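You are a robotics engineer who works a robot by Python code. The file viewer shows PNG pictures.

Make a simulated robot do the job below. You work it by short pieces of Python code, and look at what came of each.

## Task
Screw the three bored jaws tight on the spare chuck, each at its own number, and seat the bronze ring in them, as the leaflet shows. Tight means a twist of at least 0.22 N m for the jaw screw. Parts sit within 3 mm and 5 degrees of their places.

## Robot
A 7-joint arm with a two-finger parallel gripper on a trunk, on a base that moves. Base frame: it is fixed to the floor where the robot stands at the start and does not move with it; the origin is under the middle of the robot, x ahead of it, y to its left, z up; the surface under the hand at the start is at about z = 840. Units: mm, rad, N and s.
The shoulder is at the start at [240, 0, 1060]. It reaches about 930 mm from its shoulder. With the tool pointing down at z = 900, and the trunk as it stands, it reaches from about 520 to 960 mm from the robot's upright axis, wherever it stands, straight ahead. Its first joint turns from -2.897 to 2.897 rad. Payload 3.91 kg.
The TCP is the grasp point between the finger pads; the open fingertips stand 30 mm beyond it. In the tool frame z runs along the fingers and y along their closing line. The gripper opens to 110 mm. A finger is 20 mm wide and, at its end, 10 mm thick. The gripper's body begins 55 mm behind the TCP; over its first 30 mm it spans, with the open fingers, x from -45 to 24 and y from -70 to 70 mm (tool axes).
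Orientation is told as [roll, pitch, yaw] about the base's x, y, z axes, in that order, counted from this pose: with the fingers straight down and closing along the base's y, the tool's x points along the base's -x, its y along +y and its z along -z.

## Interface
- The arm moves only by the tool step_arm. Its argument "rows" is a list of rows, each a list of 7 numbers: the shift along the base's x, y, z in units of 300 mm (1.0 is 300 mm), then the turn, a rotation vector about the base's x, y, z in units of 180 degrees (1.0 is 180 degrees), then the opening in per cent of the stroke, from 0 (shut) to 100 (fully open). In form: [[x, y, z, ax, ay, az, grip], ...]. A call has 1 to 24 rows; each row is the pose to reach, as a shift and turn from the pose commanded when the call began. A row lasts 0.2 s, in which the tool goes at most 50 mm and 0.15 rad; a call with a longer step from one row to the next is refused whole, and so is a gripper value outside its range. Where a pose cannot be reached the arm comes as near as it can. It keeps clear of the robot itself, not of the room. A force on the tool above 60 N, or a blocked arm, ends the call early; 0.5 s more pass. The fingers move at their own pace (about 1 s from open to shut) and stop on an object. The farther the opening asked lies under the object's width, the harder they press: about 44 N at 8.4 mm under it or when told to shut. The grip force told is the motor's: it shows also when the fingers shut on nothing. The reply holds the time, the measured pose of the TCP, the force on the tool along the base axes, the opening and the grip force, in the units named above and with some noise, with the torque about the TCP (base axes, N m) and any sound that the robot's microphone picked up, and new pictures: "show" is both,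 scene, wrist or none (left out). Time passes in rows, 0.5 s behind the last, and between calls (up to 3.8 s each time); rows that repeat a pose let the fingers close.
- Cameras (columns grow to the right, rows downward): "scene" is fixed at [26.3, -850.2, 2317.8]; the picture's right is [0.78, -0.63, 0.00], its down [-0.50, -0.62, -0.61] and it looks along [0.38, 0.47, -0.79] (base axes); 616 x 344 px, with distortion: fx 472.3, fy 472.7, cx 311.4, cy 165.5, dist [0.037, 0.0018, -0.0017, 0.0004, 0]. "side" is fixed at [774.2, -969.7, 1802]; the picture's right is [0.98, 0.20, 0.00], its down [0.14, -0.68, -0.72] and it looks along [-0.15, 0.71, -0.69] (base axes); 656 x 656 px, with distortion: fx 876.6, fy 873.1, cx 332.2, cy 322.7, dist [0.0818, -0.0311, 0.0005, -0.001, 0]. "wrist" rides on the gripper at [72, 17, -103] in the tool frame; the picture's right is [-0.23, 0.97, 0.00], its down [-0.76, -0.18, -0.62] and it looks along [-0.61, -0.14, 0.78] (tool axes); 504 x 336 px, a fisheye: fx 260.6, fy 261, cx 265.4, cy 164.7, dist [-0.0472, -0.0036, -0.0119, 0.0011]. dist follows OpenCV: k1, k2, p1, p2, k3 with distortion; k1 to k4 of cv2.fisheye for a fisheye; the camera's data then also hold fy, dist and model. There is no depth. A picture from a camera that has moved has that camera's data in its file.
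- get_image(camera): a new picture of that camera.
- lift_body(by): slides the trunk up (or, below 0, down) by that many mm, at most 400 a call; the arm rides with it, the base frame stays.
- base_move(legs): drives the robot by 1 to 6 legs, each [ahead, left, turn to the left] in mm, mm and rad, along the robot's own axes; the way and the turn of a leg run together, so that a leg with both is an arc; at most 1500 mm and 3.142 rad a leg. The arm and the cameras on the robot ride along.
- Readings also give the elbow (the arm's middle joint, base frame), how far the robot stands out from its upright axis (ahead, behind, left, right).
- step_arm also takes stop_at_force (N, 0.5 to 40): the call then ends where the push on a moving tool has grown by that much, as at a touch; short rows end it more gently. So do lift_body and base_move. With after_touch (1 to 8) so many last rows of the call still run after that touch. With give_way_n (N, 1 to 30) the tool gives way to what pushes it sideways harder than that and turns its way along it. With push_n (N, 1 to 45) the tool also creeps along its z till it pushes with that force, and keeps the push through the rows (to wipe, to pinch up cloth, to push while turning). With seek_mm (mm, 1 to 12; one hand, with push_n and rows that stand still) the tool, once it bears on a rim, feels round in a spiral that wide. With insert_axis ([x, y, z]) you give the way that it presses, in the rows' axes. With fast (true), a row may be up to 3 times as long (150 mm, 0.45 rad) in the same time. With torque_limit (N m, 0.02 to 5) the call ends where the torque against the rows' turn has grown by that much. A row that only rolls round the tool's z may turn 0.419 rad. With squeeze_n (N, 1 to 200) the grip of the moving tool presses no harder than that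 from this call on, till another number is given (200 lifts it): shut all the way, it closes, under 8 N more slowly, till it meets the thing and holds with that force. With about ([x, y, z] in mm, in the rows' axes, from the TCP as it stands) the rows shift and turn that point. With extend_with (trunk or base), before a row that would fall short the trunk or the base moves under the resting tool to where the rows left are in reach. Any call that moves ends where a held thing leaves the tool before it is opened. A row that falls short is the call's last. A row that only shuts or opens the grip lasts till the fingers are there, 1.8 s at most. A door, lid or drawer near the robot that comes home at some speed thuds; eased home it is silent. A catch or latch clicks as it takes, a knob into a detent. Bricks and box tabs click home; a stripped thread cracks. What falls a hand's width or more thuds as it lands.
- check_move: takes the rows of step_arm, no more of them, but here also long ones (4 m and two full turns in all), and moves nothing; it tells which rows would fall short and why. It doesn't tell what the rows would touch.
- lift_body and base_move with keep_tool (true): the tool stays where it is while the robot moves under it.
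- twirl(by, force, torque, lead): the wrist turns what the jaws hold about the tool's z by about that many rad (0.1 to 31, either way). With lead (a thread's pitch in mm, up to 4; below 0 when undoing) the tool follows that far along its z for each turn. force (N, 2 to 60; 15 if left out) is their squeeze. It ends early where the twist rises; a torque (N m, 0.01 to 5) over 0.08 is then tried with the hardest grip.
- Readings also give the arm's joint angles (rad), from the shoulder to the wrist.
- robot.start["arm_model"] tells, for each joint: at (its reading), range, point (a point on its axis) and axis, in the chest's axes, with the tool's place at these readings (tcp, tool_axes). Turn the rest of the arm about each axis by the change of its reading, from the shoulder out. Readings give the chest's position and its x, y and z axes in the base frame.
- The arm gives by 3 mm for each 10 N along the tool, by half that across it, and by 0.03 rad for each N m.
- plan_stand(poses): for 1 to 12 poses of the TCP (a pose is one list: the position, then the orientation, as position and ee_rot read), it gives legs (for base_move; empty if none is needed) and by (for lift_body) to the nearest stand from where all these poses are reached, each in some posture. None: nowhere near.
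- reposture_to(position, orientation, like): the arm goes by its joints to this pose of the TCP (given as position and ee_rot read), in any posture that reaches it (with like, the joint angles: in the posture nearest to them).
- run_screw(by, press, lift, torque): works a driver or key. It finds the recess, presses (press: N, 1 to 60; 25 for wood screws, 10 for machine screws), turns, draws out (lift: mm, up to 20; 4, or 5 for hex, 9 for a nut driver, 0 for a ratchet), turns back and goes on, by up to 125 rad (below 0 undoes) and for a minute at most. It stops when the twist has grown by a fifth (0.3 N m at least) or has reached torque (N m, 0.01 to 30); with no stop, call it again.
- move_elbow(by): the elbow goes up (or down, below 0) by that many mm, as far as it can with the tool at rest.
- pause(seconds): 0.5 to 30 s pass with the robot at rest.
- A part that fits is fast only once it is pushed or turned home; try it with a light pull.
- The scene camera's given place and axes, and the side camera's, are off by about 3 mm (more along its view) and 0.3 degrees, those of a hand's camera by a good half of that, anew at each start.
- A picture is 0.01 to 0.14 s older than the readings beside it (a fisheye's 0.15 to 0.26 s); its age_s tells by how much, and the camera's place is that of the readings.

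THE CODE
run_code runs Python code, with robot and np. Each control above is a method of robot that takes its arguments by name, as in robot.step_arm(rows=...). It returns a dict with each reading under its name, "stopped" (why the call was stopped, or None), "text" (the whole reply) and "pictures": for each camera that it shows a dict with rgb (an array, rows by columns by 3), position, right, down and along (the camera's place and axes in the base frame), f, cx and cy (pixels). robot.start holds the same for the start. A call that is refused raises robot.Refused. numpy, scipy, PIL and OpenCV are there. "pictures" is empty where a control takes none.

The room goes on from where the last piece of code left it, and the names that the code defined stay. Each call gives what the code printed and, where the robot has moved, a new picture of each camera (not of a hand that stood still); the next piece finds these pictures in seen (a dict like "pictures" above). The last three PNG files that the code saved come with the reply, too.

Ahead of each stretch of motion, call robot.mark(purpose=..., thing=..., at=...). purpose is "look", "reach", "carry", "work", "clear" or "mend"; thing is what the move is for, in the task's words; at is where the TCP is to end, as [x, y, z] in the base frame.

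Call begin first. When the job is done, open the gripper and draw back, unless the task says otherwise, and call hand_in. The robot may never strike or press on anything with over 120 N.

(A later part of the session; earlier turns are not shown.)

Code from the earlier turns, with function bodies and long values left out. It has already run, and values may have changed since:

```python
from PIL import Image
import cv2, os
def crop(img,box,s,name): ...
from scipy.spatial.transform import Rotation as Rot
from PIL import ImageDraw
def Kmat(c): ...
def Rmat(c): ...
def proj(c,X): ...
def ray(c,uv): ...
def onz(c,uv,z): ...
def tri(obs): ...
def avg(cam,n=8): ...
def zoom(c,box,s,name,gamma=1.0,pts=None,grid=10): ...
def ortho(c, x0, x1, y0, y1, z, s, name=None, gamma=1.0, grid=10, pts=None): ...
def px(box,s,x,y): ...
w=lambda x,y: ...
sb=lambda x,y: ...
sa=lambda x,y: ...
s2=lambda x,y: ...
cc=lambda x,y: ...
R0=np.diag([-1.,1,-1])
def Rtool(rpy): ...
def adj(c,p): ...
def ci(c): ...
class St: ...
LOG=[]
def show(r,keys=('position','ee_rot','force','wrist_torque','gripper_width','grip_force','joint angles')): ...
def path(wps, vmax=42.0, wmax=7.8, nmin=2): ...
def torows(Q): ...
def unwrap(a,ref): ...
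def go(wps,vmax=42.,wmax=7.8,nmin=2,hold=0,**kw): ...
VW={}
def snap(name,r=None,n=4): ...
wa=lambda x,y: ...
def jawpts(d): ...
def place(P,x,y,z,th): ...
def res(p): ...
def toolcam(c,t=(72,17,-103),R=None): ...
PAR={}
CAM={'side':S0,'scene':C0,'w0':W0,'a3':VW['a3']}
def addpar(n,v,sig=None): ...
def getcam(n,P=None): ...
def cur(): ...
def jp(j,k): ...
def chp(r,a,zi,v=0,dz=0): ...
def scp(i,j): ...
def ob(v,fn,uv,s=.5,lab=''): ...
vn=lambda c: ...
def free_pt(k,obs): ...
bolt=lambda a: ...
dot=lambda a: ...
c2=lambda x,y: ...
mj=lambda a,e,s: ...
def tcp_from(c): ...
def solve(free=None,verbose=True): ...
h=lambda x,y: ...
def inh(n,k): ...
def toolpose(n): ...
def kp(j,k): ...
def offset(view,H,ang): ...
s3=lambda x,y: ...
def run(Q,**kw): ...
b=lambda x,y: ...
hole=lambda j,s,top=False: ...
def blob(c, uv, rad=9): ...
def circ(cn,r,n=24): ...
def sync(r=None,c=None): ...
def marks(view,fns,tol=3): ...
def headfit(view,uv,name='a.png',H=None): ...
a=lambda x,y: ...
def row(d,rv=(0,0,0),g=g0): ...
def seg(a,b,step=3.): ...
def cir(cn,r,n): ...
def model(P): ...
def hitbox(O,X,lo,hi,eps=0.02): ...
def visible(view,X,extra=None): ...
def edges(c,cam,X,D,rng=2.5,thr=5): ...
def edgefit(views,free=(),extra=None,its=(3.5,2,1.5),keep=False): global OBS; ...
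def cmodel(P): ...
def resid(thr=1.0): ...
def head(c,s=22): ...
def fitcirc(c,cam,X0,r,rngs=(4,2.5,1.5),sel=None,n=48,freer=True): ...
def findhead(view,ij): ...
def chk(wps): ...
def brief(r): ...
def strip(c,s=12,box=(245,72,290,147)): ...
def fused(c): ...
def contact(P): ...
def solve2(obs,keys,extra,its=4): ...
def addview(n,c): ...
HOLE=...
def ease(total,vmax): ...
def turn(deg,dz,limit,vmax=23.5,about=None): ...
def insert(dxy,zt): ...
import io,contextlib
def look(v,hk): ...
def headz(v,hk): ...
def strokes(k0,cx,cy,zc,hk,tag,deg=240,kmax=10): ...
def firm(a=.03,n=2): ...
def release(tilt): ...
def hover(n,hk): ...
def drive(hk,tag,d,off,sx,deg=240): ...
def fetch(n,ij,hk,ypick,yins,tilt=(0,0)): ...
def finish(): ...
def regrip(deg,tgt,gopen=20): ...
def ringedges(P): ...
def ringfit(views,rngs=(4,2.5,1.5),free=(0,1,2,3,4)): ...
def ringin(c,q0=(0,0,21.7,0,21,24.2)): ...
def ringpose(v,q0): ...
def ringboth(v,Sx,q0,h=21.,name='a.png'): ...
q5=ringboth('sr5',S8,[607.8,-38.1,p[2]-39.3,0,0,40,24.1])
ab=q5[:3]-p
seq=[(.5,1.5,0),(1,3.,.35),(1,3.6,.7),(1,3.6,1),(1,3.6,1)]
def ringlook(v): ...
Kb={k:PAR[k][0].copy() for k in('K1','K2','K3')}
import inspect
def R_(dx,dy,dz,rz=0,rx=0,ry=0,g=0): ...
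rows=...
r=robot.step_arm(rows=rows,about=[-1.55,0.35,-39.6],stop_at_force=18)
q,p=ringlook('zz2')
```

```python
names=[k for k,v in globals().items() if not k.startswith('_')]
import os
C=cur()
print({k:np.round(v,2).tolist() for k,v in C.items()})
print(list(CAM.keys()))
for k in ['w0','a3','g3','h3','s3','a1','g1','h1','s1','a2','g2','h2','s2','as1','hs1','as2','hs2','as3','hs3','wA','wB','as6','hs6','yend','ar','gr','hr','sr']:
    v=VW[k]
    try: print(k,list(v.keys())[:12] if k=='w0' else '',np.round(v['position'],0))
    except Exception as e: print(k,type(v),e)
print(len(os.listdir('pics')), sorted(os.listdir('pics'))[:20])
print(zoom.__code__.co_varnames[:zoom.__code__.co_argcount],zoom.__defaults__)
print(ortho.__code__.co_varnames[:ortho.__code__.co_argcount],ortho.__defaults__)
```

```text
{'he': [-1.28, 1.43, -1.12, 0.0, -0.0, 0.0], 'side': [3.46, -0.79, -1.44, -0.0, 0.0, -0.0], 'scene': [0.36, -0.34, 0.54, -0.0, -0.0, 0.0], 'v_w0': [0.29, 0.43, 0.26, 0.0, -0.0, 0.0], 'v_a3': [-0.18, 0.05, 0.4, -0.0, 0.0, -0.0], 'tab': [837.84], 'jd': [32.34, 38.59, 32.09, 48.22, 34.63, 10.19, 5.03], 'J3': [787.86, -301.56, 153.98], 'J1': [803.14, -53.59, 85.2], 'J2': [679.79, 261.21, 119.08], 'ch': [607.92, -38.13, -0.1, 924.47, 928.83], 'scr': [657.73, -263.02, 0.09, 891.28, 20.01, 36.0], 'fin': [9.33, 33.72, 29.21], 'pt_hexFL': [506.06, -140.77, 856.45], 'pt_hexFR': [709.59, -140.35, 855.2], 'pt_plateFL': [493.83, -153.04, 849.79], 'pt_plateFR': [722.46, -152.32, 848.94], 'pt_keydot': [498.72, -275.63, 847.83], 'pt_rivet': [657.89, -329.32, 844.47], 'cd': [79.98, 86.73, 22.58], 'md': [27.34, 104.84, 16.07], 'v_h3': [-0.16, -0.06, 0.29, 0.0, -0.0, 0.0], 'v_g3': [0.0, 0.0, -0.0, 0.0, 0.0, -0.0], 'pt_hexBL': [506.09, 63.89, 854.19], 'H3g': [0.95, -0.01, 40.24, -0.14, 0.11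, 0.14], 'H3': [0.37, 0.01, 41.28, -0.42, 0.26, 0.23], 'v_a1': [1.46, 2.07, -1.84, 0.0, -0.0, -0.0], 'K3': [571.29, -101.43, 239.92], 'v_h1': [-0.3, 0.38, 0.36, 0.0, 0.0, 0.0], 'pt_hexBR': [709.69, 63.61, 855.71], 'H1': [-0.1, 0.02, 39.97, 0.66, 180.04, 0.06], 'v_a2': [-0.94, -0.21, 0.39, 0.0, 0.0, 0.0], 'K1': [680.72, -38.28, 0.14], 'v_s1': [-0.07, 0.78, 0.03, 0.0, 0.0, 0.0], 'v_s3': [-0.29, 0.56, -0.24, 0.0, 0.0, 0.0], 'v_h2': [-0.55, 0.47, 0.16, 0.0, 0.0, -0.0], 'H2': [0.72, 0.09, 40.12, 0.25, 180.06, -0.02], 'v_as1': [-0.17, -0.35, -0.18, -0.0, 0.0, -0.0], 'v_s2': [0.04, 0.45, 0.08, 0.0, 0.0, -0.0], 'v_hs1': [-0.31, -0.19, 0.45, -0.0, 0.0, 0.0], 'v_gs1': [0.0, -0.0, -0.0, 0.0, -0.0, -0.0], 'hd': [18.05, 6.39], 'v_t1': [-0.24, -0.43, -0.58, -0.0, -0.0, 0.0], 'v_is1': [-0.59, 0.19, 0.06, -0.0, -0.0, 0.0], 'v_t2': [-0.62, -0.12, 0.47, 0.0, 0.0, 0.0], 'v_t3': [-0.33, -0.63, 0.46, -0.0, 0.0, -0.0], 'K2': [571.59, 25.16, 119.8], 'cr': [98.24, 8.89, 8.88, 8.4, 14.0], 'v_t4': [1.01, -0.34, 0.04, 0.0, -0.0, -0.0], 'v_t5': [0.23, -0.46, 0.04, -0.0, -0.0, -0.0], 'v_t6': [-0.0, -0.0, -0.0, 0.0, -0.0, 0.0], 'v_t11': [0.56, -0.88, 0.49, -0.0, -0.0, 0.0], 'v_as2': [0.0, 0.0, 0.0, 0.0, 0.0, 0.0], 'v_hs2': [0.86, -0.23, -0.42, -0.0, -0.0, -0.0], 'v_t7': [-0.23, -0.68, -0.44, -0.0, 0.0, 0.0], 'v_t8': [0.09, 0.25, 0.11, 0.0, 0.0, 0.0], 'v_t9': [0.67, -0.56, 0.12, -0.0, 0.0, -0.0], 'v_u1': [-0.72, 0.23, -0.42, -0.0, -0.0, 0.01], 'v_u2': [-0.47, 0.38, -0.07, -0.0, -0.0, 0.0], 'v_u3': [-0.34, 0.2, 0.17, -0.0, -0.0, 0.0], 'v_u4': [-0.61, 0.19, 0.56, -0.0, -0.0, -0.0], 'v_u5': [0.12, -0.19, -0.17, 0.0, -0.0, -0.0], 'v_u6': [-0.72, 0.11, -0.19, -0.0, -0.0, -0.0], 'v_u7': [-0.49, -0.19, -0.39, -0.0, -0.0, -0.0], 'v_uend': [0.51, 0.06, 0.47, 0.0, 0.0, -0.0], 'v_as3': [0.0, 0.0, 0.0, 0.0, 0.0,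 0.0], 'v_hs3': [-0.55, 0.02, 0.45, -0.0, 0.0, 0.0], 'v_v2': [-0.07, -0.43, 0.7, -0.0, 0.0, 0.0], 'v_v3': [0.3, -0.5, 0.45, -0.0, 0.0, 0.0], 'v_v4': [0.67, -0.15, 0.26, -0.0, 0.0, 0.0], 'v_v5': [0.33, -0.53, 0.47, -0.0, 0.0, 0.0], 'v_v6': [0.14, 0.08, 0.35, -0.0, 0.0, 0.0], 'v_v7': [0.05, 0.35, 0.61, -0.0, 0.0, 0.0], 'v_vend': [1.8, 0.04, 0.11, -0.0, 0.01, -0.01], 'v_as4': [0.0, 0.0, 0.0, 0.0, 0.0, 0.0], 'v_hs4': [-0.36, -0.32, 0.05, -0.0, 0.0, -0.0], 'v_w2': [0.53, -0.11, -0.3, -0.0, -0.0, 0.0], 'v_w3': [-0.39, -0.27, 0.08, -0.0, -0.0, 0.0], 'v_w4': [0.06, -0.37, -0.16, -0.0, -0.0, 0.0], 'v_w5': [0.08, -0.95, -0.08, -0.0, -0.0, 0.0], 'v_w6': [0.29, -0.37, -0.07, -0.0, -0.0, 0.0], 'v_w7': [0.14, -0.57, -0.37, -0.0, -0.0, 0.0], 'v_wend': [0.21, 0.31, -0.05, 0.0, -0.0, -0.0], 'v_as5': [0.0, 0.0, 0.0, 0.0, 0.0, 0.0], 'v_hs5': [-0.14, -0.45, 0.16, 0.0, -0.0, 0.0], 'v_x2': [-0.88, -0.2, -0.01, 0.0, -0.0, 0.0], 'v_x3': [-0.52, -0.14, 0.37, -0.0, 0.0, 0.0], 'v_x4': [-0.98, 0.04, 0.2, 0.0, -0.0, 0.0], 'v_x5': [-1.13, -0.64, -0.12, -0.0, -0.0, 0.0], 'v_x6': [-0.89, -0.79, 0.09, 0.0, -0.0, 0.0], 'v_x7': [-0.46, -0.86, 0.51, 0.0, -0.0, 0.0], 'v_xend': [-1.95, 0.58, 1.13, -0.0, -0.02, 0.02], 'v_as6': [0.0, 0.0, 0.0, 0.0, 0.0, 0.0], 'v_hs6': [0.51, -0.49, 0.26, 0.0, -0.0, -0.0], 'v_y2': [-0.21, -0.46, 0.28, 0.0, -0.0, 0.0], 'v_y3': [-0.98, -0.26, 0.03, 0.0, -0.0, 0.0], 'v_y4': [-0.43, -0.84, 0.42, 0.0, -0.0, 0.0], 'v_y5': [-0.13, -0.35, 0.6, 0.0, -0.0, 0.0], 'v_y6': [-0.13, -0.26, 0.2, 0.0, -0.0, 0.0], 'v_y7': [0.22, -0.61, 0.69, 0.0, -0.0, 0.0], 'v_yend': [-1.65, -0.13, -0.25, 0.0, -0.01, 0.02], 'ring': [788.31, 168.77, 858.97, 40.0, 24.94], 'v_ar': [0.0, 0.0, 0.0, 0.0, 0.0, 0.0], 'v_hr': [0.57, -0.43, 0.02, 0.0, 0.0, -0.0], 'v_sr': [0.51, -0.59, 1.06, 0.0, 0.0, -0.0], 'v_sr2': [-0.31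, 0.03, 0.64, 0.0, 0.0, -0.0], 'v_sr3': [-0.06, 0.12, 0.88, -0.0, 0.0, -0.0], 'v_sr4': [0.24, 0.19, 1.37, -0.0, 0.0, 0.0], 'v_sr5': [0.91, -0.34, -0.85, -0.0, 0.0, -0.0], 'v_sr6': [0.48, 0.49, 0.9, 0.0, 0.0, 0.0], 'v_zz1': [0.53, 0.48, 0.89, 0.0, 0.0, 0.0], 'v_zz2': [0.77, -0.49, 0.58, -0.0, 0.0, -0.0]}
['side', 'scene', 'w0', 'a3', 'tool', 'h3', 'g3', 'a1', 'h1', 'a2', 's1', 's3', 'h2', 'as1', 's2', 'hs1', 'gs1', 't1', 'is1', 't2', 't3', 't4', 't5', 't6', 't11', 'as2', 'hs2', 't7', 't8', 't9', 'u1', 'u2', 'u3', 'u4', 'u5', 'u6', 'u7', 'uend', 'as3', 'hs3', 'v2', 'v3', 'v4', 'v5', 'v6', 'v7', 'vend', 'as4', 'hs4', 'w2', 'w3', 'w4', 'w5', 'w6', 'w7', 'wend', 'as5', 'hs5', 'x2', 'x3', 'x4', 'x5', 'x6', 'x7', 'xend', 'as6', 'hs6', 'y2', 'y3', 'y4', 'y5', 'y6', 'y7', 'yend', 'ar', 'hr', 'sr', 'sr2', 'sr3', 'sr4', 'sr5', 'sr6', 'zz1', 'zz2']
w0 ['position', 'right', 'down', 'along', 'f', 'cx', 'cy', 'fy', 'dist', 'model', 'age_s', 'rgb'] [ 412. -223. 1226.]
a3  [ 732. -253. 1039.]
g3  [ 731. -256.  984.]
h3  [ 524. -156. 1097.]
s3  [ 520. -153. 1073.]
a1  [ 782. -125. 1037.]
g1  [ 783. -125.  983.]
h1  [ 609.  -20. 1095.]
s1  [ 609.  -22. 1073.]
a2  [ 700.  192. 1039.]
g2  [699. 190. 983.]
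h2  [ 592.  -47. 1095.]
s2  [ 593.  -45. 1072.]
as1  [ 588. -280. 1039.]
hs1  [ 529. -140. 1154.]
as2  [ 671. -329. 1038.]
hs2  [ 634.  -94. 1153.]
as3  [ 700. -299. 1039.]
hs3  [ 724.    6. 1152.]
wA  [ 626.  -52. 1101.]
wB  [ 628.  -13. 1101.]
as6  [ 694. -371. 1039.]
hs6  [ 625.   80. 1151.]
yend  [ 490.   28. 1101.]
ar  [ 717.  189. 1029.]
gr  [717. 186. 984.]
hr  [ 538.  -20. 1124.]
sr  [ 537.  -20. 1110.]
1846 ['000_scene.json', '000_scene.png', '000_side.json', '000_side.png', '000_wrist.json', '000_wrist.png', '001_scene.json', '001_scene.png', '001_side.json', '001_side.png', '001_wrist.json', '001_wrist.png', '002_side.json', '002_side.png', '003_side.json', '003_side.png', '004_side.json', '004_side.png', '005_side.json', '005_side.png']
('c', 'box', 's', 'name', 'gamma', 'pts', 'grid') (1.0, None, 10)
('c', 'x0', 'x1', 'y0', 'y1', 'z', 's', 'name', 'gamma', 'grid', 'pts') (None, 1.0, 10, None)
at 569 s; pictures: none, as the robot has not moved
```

```python
def big(vn,ctr,half,name,s=12,gamma=1.0):
    c=getcam(vn,cur()) if getcam.__code__.co_argcount>1 else getcam(vn)
    uv=proj(c,np.array([ctr],float))
    uv=np.array(uv).reshape(-1)
    im=VW[vn]['rgb']
    x0=int(max(0,uv[0]-half));y0=int(max(0,uv[1]-half))
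    sub=im[y0:y0+2*half,x0:x0+2*half].astype(np.float32)/255
    sub=(np.clip(sub,0,1)**gamma*255).astype(np.uint8)
    return cv2.resize(sub,None,fx=s,fy=s,interpolation=cv2.INTER_CUBIC)
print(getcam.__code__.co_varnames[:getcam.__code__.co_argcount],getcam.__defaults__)
ims=[Image.fromarray(VW[k]['rgb']) for k in ['a1','g1','a3','g3','a2','g2']]
W=Image.new('RGB',(504*3,336*2))
for i,im in enumerate(ims): W.paste(im,((i//2)*504,(i%2)*336))
W.save('a.png')
ims=[Image.fromarray(VW[k]['rgb']) for k in ['t11','uend','vend','wend','xend','yend']]
W=Image.new('RGB',(504*3,336*2))
for i,im in enumerate(ims): W.paste(im,((i//2)*504,(i%2)*336))
W.save('b.png')
```

```text
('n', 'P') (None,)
at 569 s; pictures: a.png, b.png
```

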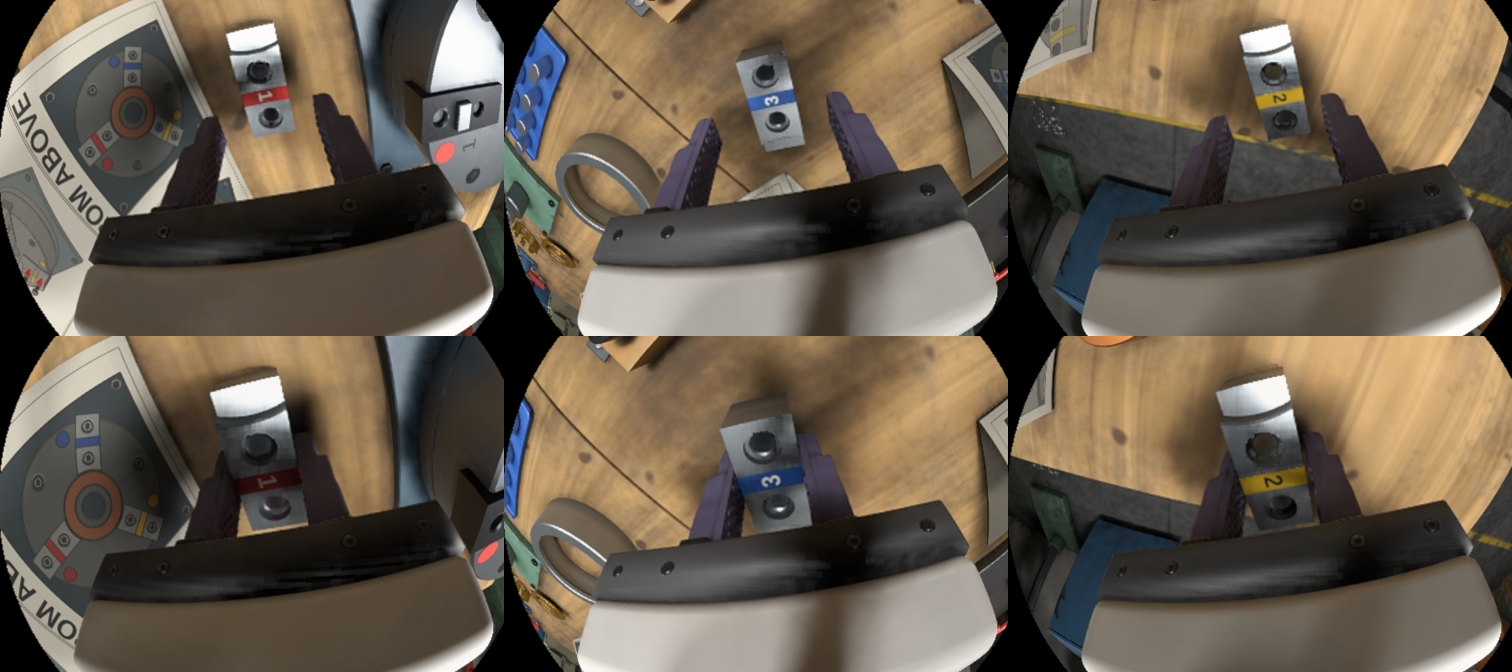

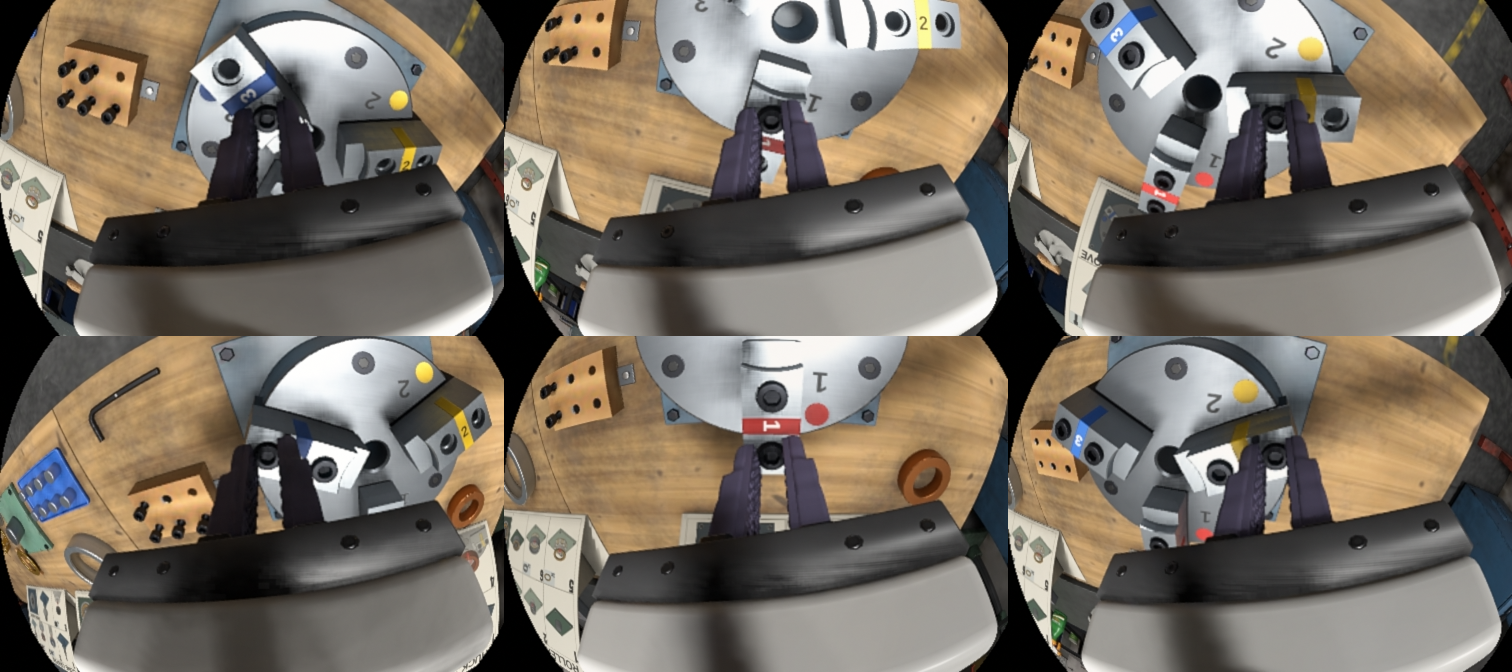

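```python
def cropv(vn,x0,y0,w,h,s=8,gamma=1.0):
    sub=VW[vn]['rgb'][y0:y0+h,x0:x0+w].astype(np.float32)/255
    sub=(np.clip(sub,0,1)**gamma*255).astype(np.uint8)
    return Image.fromarray(cv2.resize(sub,None,fx=s,fy=s,interpolation=cv2.INTER_CUBIC))
W=Image.new('RGB',(1600,1280))
W.paste(cropv('g1',200,25,100,80),(0,0))
W.paste(cropv('g2',200,25,100,80),(800,0))
W.paste(cropv('uend',230,40,100,80),(0,640))
W.paste(cropv('vend',120,105,100,80),(800,640))
W.save('a.png')
W=Image.new('RGB',(1600,1280))
W.paste(cropv('t11',320,110,100,80),(0,0))
W.paste(cropv('wend',380,80,100,80),(800,0))
W.paste(cropv('yend',70,80,100,80),(0,640))
W.paste(cropv('yend',110,140,100,80),(800,640))
W.save('b.png')
```

```text
at 569 s; pictures: a.png, b.png
```

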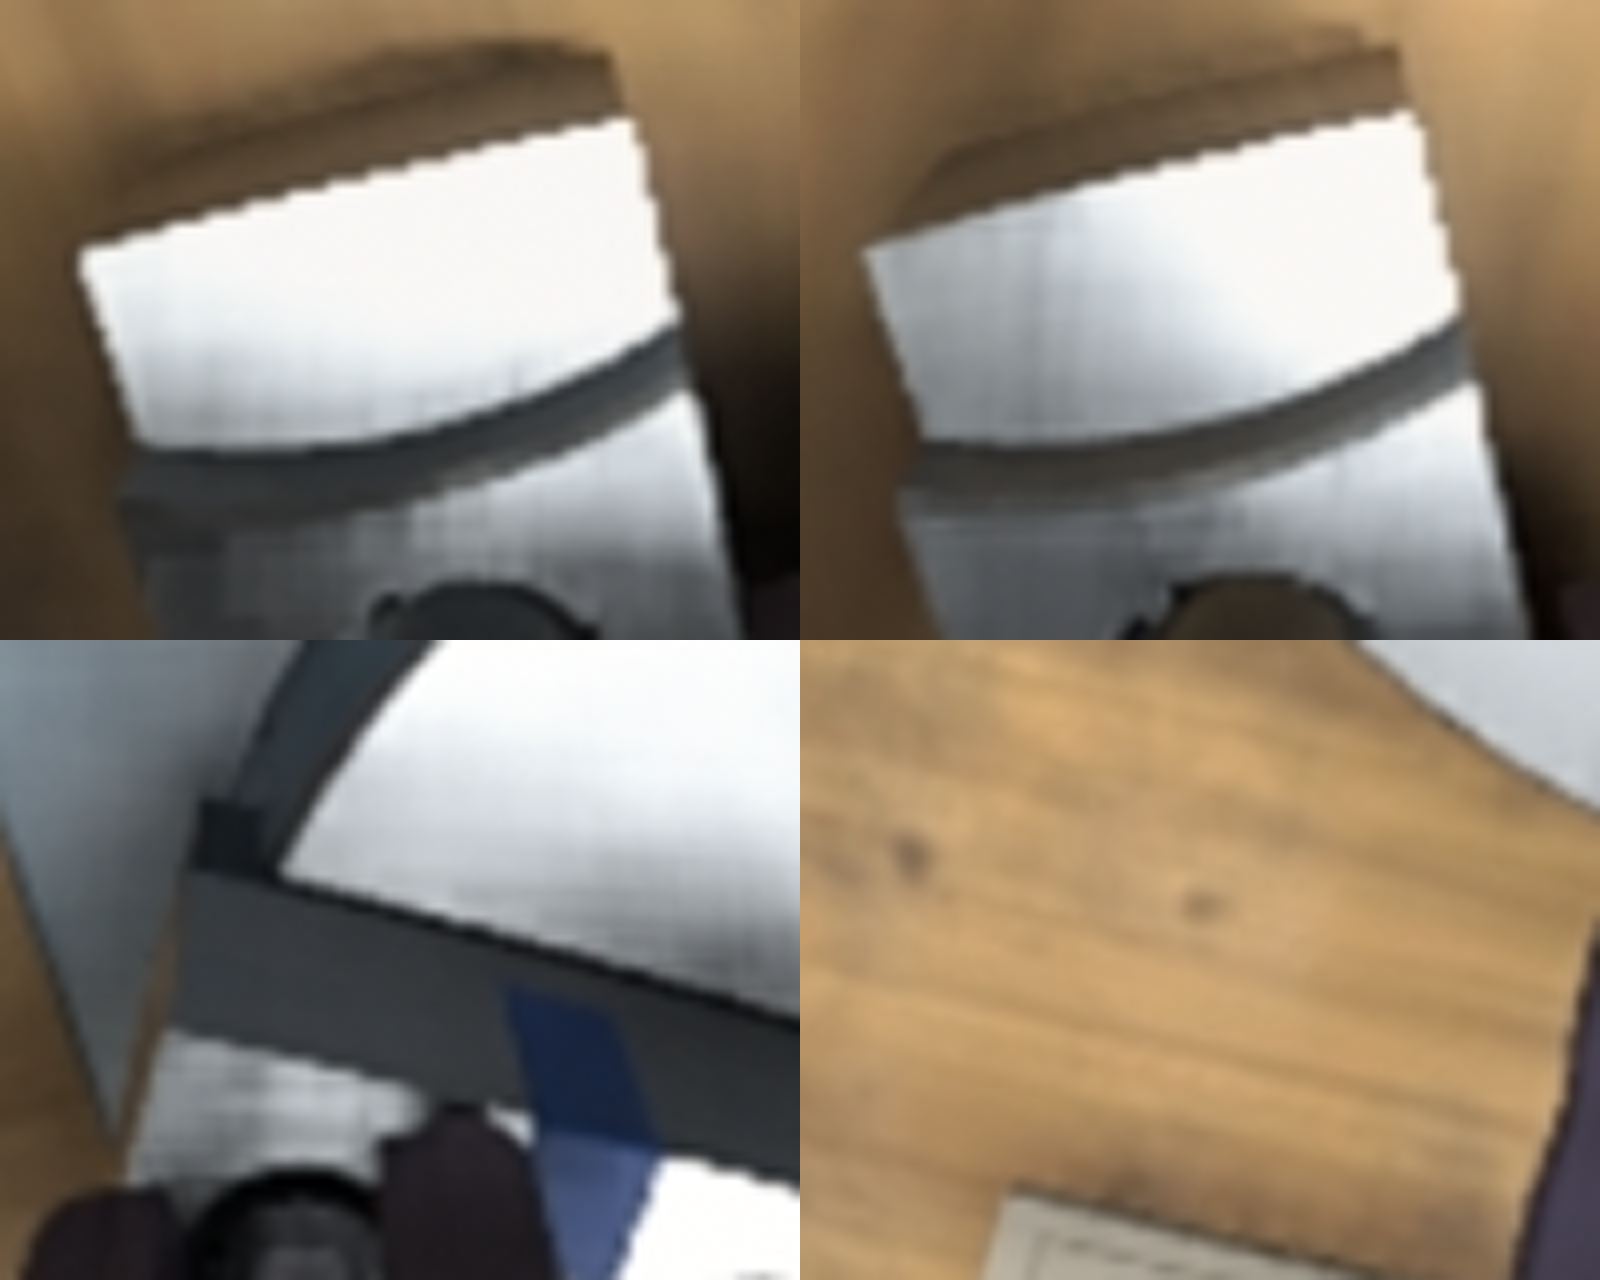

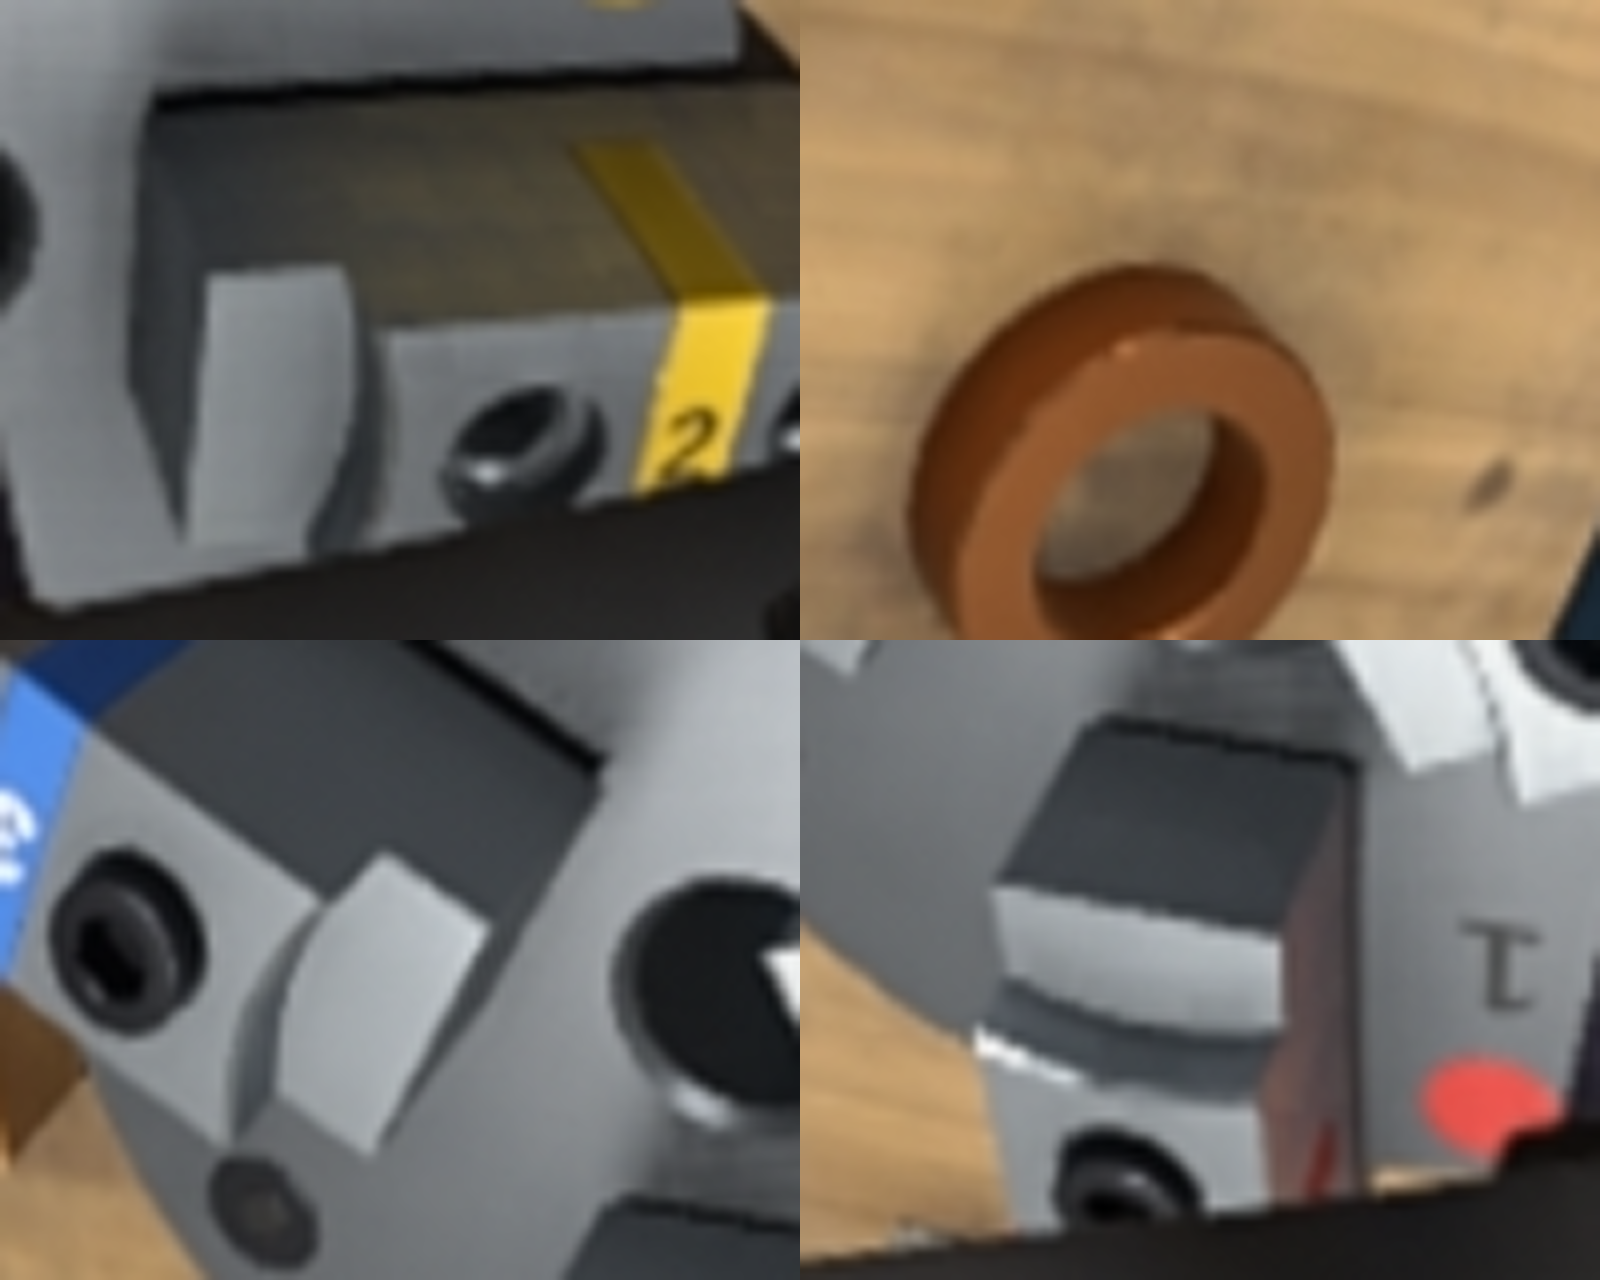

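```python
print(len(LOG), type(LOG[0]))
def ln(r):
    try:
        return f"t {r['clock']:.0f} p {r['position']} rot {r['ee_rot']} F {r['force']} mF {r.get('mean force')} T {r['wrist_torque']} w {r['gripper_width']} g {r['grip_force']}"
    except Exception as e: return str(e)+str(type(r))
for r in LOG[:16]: print(ln(r))
print('...')
for r in LOG[-22:]: print(ln(r))
for nm in ['q3','q4','q5','q6']: print(nm,np.round(globals()[nm],3))
```

```text
173 <class 'dict'>
t 3 p [786.9, -300.5, 935.6] rot [-0.003, 0.003, -0.467] F [-0.7, 0.2, -0.9] mF None T [0.02, 0.02, -0.01] w 65.9 g 0.1
t 6 p [787.5, -302.4, 878.2] rot [-0.004, 0.005, -0.453] F [-0.8, -0.3, -0.5] mF None T [0.03, -0.08, -0.04] w 32.0 g 44.3
t 9 p [573.7, -100.2, 992.5] rot [0.002, -0.002, 1.05] F [0.7, 0.6, -5.6] mF None T [-0.04, 0.03, -0.02] w 32.0 g 43.8
t 12 p [571.5, -100.3, 968.4] rot [0.0, 0.002, 1.05] F [2.3, -0.5, 2.5] mF None T [-0.24, 0.11, 0.03] w 32.0 g 44.0
t 12 p [570.6, -99.4, 968.3] rot [0.0, 0.002, 1.05] F [0.8, 0.0, 0.9] mF None T [-0.01, -0.01, 0.0] w 52.9 g 0.0
t 15 p [804.6, -53.4, 934.3] rot [0.0, -0.003, 1.494] F [0.5, -0.3, -0.2] mF None T [0.0, 0.01, 0.02] w 54.9 g 0.1
t 17 p [803.8, -53.9, 880.5] rot [-0.001, -0.003, 1.489] F [-1.4, 0.3, 0.5] mF None T [0.01, -0.01, -0.05] w 32.4 g 44.5
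t 21 p [681.4, -36.2, 992.4] rot [-0.003, -0.001, 0.002] F [0.1, 0.2, -5.8] mF None T [-0.03, -0.06, -0.01] w 32.4 g 44.1
t 23 p [680.6, -38.1, 968.9] rot [-0.001, -0.003, 0.002] F [5.1, -0.1, 2.3] mF None T [0.14, 0.14, -0.04] w 32.4 g 44.2
t 24 p [680.2, -38.3, 968.2] rot [0.001, -0.003, 0.002] F [0.0, -0.3, 0.5] mF None T [0.01, 0.02, -0.01] w 52.9 g 0.1
t 28 p [681.7, 261.7, 935.6] rot [-0.004, 0.002, 2.072] F [-0.3, 0.7, -1.1] mF None T [-0.02, -0.01, 0.02] w 55.1 g 0.0
t 30 p [680.4, 260.4, 879.1] rot [-0.003, 0.002, 2.08] F [1.0, 0.6, 1.0] mF None T [0.0, 0.05, 0.06] w 31.6 g 44.6
t 33 p [571.2, 24.7, 993.5] rot [-0.004, -0.003, 2.093] F [-0.2, -0.2, -5.4] mF None T [0.0, 0.01, 0.01] w 32.1 g 44.1
t 36 p [571.2, 25.6, 969.0] rot [0.0, -0.002, 2.088] F [-0.9, 0.7, -4.6] mF None T [0.02, 0.02, 0.02] w 32.1 g 44.0
t 37 p [570.8, 24.8, 968.2] rot [0.0, -0.002, 2.088] F [-0.1, -1.3, 0.5] mF None T [0.0, 0.01, -0.01] w 53.4 g 0.0
t 40 p [637.2, -226.3, 935.3] rot [0.003, 0.003, 1.049] F [0.2, 0.8, -1.0] mF None T [0.0, -0.02, 0.04] w 27.9 g 0.0
...
t 525 p [562.5, 40.2, 997.9] rot [0.001, 0.0, 0.417] F [-0.8, 0.6, 0.6] mF None T [0.02, -0.01, 0.39] w 13.9 g 44.2
t 526 p [562.5, 40.1, 997.9] rot [-0.001, 0.0, 0.401] F [0.5, 0.0, -0.1] mF None T [0.0, -0.02, 0.02] w 25.0 g 0.1
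t 528 p [790.0, 171.3, 926.2] rot [0.001, 0.002, -0.008] F [0.0, -0.3, -0.4] mF None T [0.01, -0.02, -0.01] w 98.5 g 0.0
t 529 p [789.8, 171.4, 926.5] rot [-0.001, 0.0, -0.007] F [-0.1, 0.1, -0.3] mF [0.27, -0.12, 0.16] T [-0.01, -0.01, -0.02] w 98.5 g 0.2
t 532 p [788.1, 168.4, 879.5] rot [-0.001, 0.002, -0.005] F [-1.5, -0.6, 0.6] mF None T [0.02, 0.06, 0.01] w 79.6 g 43.9
t 535 p [608.2, -38.1, 1021.9] rot [0.0, 0.004, -0.003] F [-0.4, -0.1, -6.3] mF None T [-0.02, -0.01, -0.01] w 79.6 g 44.0
t 536 p [608.2, -37.8, 1021.7] rot [0.0, 0.004, -0.003] F [-0.2, -0.6, -6.5] mF [-0.16, 0.04, -6.04] T [0.01, 0.0, 0.01] w 79.6 g 44.1
t 538 p [608.2, -37.6, 1005.7] rot [-0.006, -0.002, -0.002] F [-0.9, 0.5, -4.9] mF None T [0.02, -0.01, 0.04] w 79.6 g 44.0
t 539 p [608.2, -37.7, 1005.8] rot [-0.006, 0.0, -0.002] F [-0.7, -0.1, -5.3] mF [-0.6, 0.33, -5.58] T [0.02, 0.03, 0.0] w 79.6 g 44.2
t 541 p [606.9, -37.9, 1002.5] rot [0.007, -0.009, 0.0] F [-2.4, 1.3, 10.9] mF None T [0.02, -0.1, 0.03] w 79.6 g 44.1
t 542 p [606.9, -37.9, 1002.2] rot [0.007, -0.009, 0.0] F [-1.3, 0.5, 11.2] mF [-1.14, 0.91, 10.71] T [-0.01, -0.05, 0.03] w 79.6 g 43.9
t 543 p [610.1, -37.6, 1006.7] rot [0.004, 0.082, 0.0] F [-0.1, 0.4, -5.6] mF None T [-0.04, 0.0, 0.01] w 79.6 g 44.1
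t 544 p [609.9, -37.6, 1006.7] rot [0.003, 0.08, 0.0] F [0.3, 0.2, -5.9] mF [0.01, -0.36, -5.61] T [-0.01, 0.02, -0.03] w 79.6 g 43.2
t 546 p [609.3, -37.7, 1005.1] rot [0.001, 0.113, -0.003] F [0.3, -0.4, -4.3] mF None T [-0.01, 0.02, 0.02] w 79.6 g 43.9
t 546 p [609.5, -37.6, 1005.1] rot [-0.001, 0.113, -0.003] F [-0.3, 0.1, -5.9] mF [-0.46, -0.34, -6.37] T [0.03, -0.03, 0.02] w 79.6 g 43.6
t 546 p [609.5, -37.6, 1005.1] rot [-0.001, 0.113, -0.003] F [0.4, 0.5, -5.7] mF None T [0.0, -0.05, 0.01] w 79.6 g 44.2
t 563 p [613.2, -39.1, 1003.7] rot [-0.003, 0.101, -0.043] F [5.5, 8.1, 4.0] mF [1.59, 2.78, 1.95] T [-0.3, -0.04, -0.22] w 79.6 g 43.9
t 564 p [613.2, -39.1, 1003.7] rot [-0.003, 0.103, -0.043] F [5.2, 6.7, 2.9] mF [5.42, 7.52, 3.08] T [-0.2, -0.07, -0.17] w 79.6 g 43.9
t 565 p [607.6, -37.9, 1005.4] rot [0.005, 0.046, -0.01] F [2.3, 4.3, -3.0] mF None T [0.08, 0.05, -0.05] w 79.6 g 44.0
t 565 p [607.7, -37.9, 1005.4] rot [0.005, 0.046, -0.011] F [2.1, 4.7, -2.7] mF [1.63, 4.59, -2.32] T [0.09, 0.05, -0.08] w 79.6 g 44.0
t 566 p [607.7, -37.9, 1005.4] rot [0.005, 0.046, -0.011] F [1.5, 5.4, -2.2] mF [2.0, 4.94, -2.54] T [0.09, 0.03, -0.09] w 79.6 g 43.9
t 569 p [611.3, -38.2, 1004.2] rot [-0.009, 0.046, -0.005] F [2.6, 0.4, 2.5] mF [1.7, 1.46, 2.44] T [-0.09, 0.1, -0.3] w 79.5 g 44.4
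q3 [608.438 -37.962 966.494   0.919  -1.991  39.715  24.171]
q4 [607.401 -38.288 965.085   0.055   0.679  39.825  24.125]
q5 [607.512 -38.28  964.68   -0.22    3.508  39.8    23.991]
q6 [606.786 -37.985 965.893  -0.378  -0.048  39.955  24.056]
at 569 s; pictures: none, as the robot has not moved
```

```python
C=cur()
def orth(vn,ctr,ang,z,hl=45,hw=22,s=14,gamma=1.0):
    c=getcam(vn,C)
    u=np.array([np.cos(ang),np.sin(ang)]);w=np.array([-u[1],u[0]])
    a=np.arange(-hl,hl,1/s);b=np.arange(hw,-hw,-1/s)
    A,B=np.meshgrid(a,b)
    X=np.c_[ctr[0]+A.ravel()*u[0]+B.ravel()*w[0],ctr[1]+A.ravel()*u[1]+B.ravel()*w[1],np.full(A.size,z)]
    uv=np.array(proj(c,X)).reshape(-1,2)
    im=cv2.remap(VW[vn]['rgb'],uv[:,0].reshape(A.shape).astype(np.float32),uv[:,1].reshape(A.shape).astype(np.float32),cv2.INTER_CUBIC)
    return ((im/255.)**gamma*255).astype(np.uint8)
out=[]
for vn,K in [('hr','K2'),('hr','K3'),('xend','K1')]:
    k=C[K];im=Image.fromarray(orth(vn,k[:2],np.radians(k[2]),967.4,hl=52,hw=18,gamma=0.7))
    d=ImageDraw.Draw(im)
    for sx in (-18.05,18.05):
        cx_,cy_=(52+sx)*14,18*14
        for rr in (7,):
            d.ellipse([cx_-rr*14,cy_-rr*14,cx_+rr*14,cy_+rr*14],outline=(0,255,0))
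    out.append(np.array(im))
Image.fromarray(np.vstack(out)).save('a.png')
print(HOLE)
```

```text
{'3i': array([580.28683666, -85.7984366 , 928.82667181]), '3o': array([ 562.23369656, -116.94461025,  928.82667181]), '1i': array([663.01809041, -38.22145002, 928.82667181]), '1o': array([699.01803807, -38.28284114, 928.82667181]), '2i': array([580.44958452,   9.63742413, 928.82667181]), '2o': array([562.50277696,  40.84498889, 928.82667181])}
at 569 s; pictures: a.png
```

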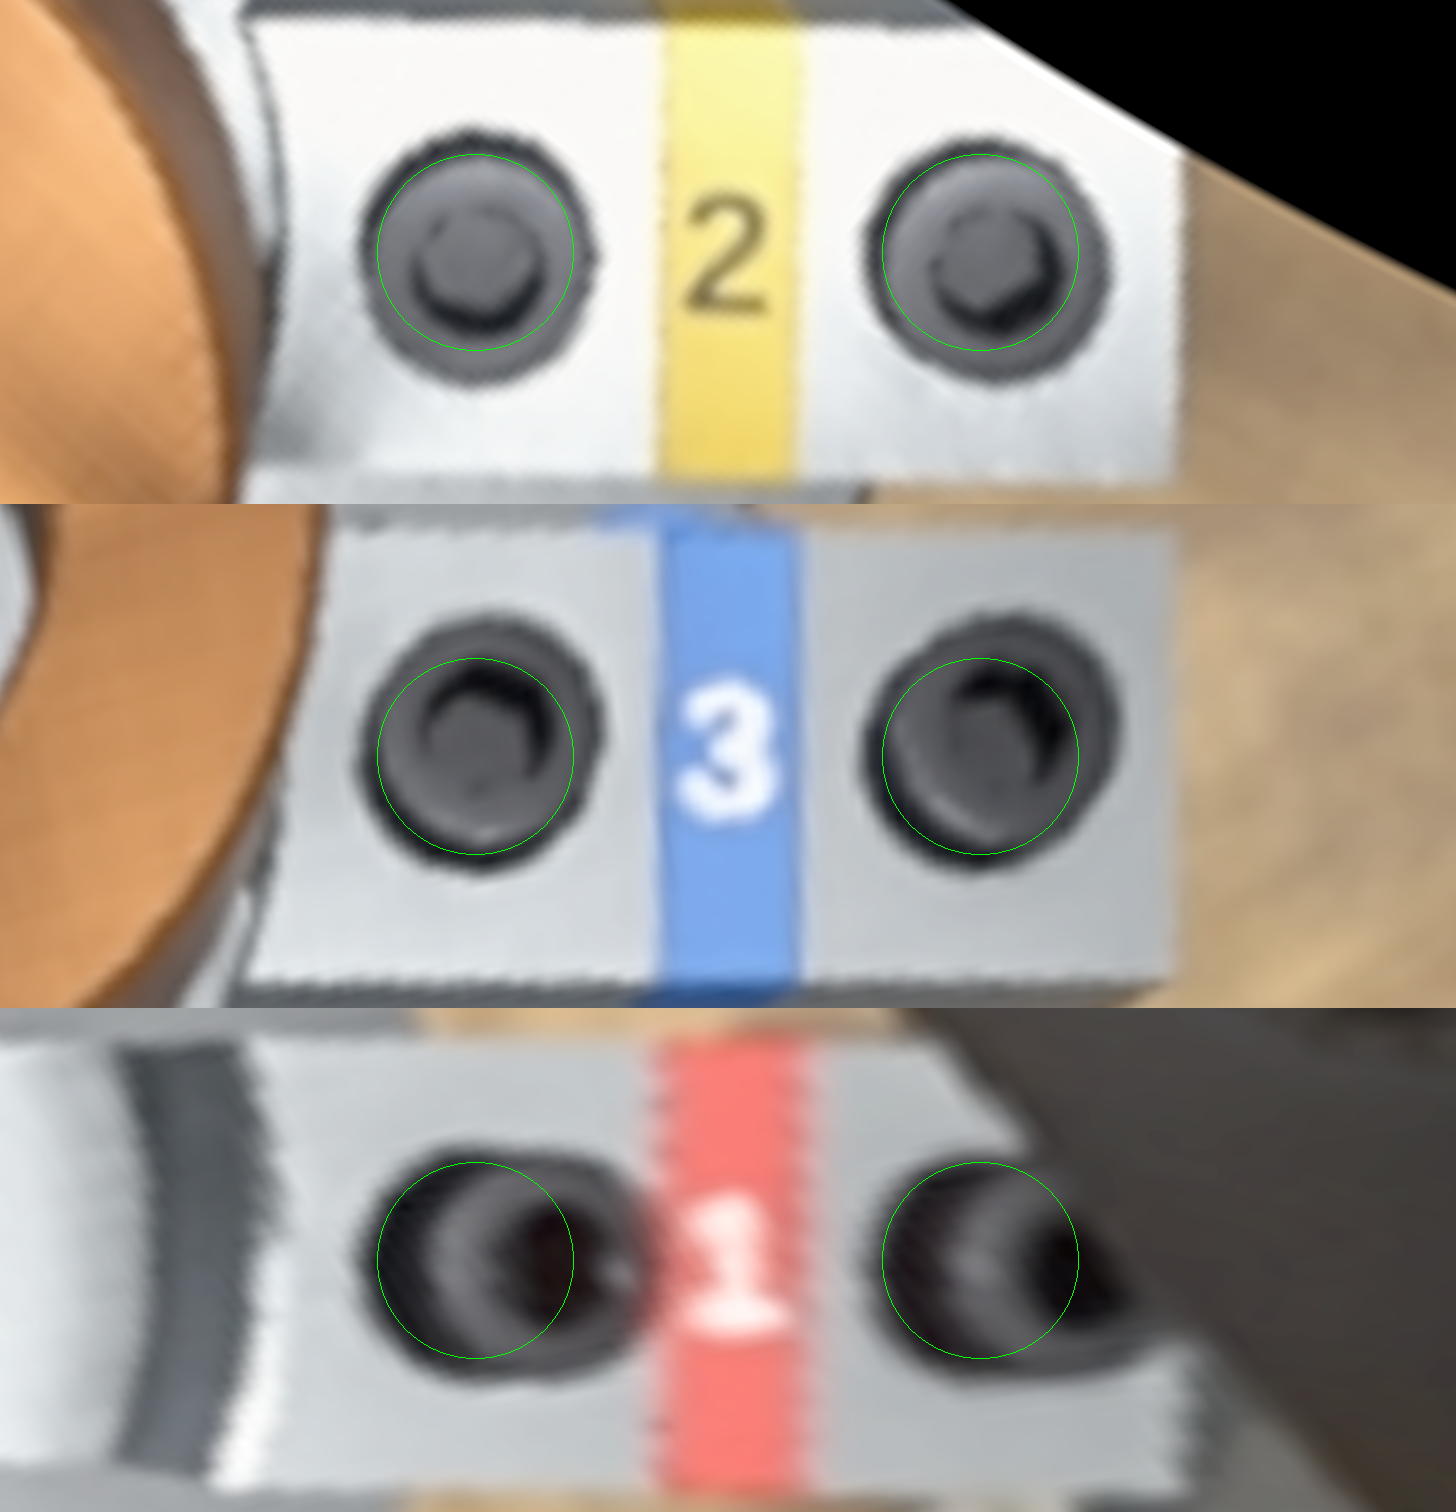

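```python
sdv=avg('side',8)
im=sdv['rgb'] if isinstance(sdv,dict) else sdv
im=np.clip(im,0,255).astype(np.uint8)
src=np.float32([[541,206],[656,126],[656,343],[511,432]])
sub=im[120:440,500:656]
big_=cv2.resize(sub,None,fx=5,fy=5,interpolation=cv2.INTER_CUBIC)
Image.fromarray(np.rot90(big_,1)).save('a.png')
scv=avg('scene',8)
im=scv['rgb'] if isinstance(scv,dict) else scv
im=np.clip(im,0,255).astype(np.uint8)
Image.fromarray(cv2.resize(im[50:185,290:410],None,fx=8,fy=8,interpolation=cv2.INTER_CUBIC)).save('b.png')
```

```text
at 569 s; pictures: a.png, b.png
```

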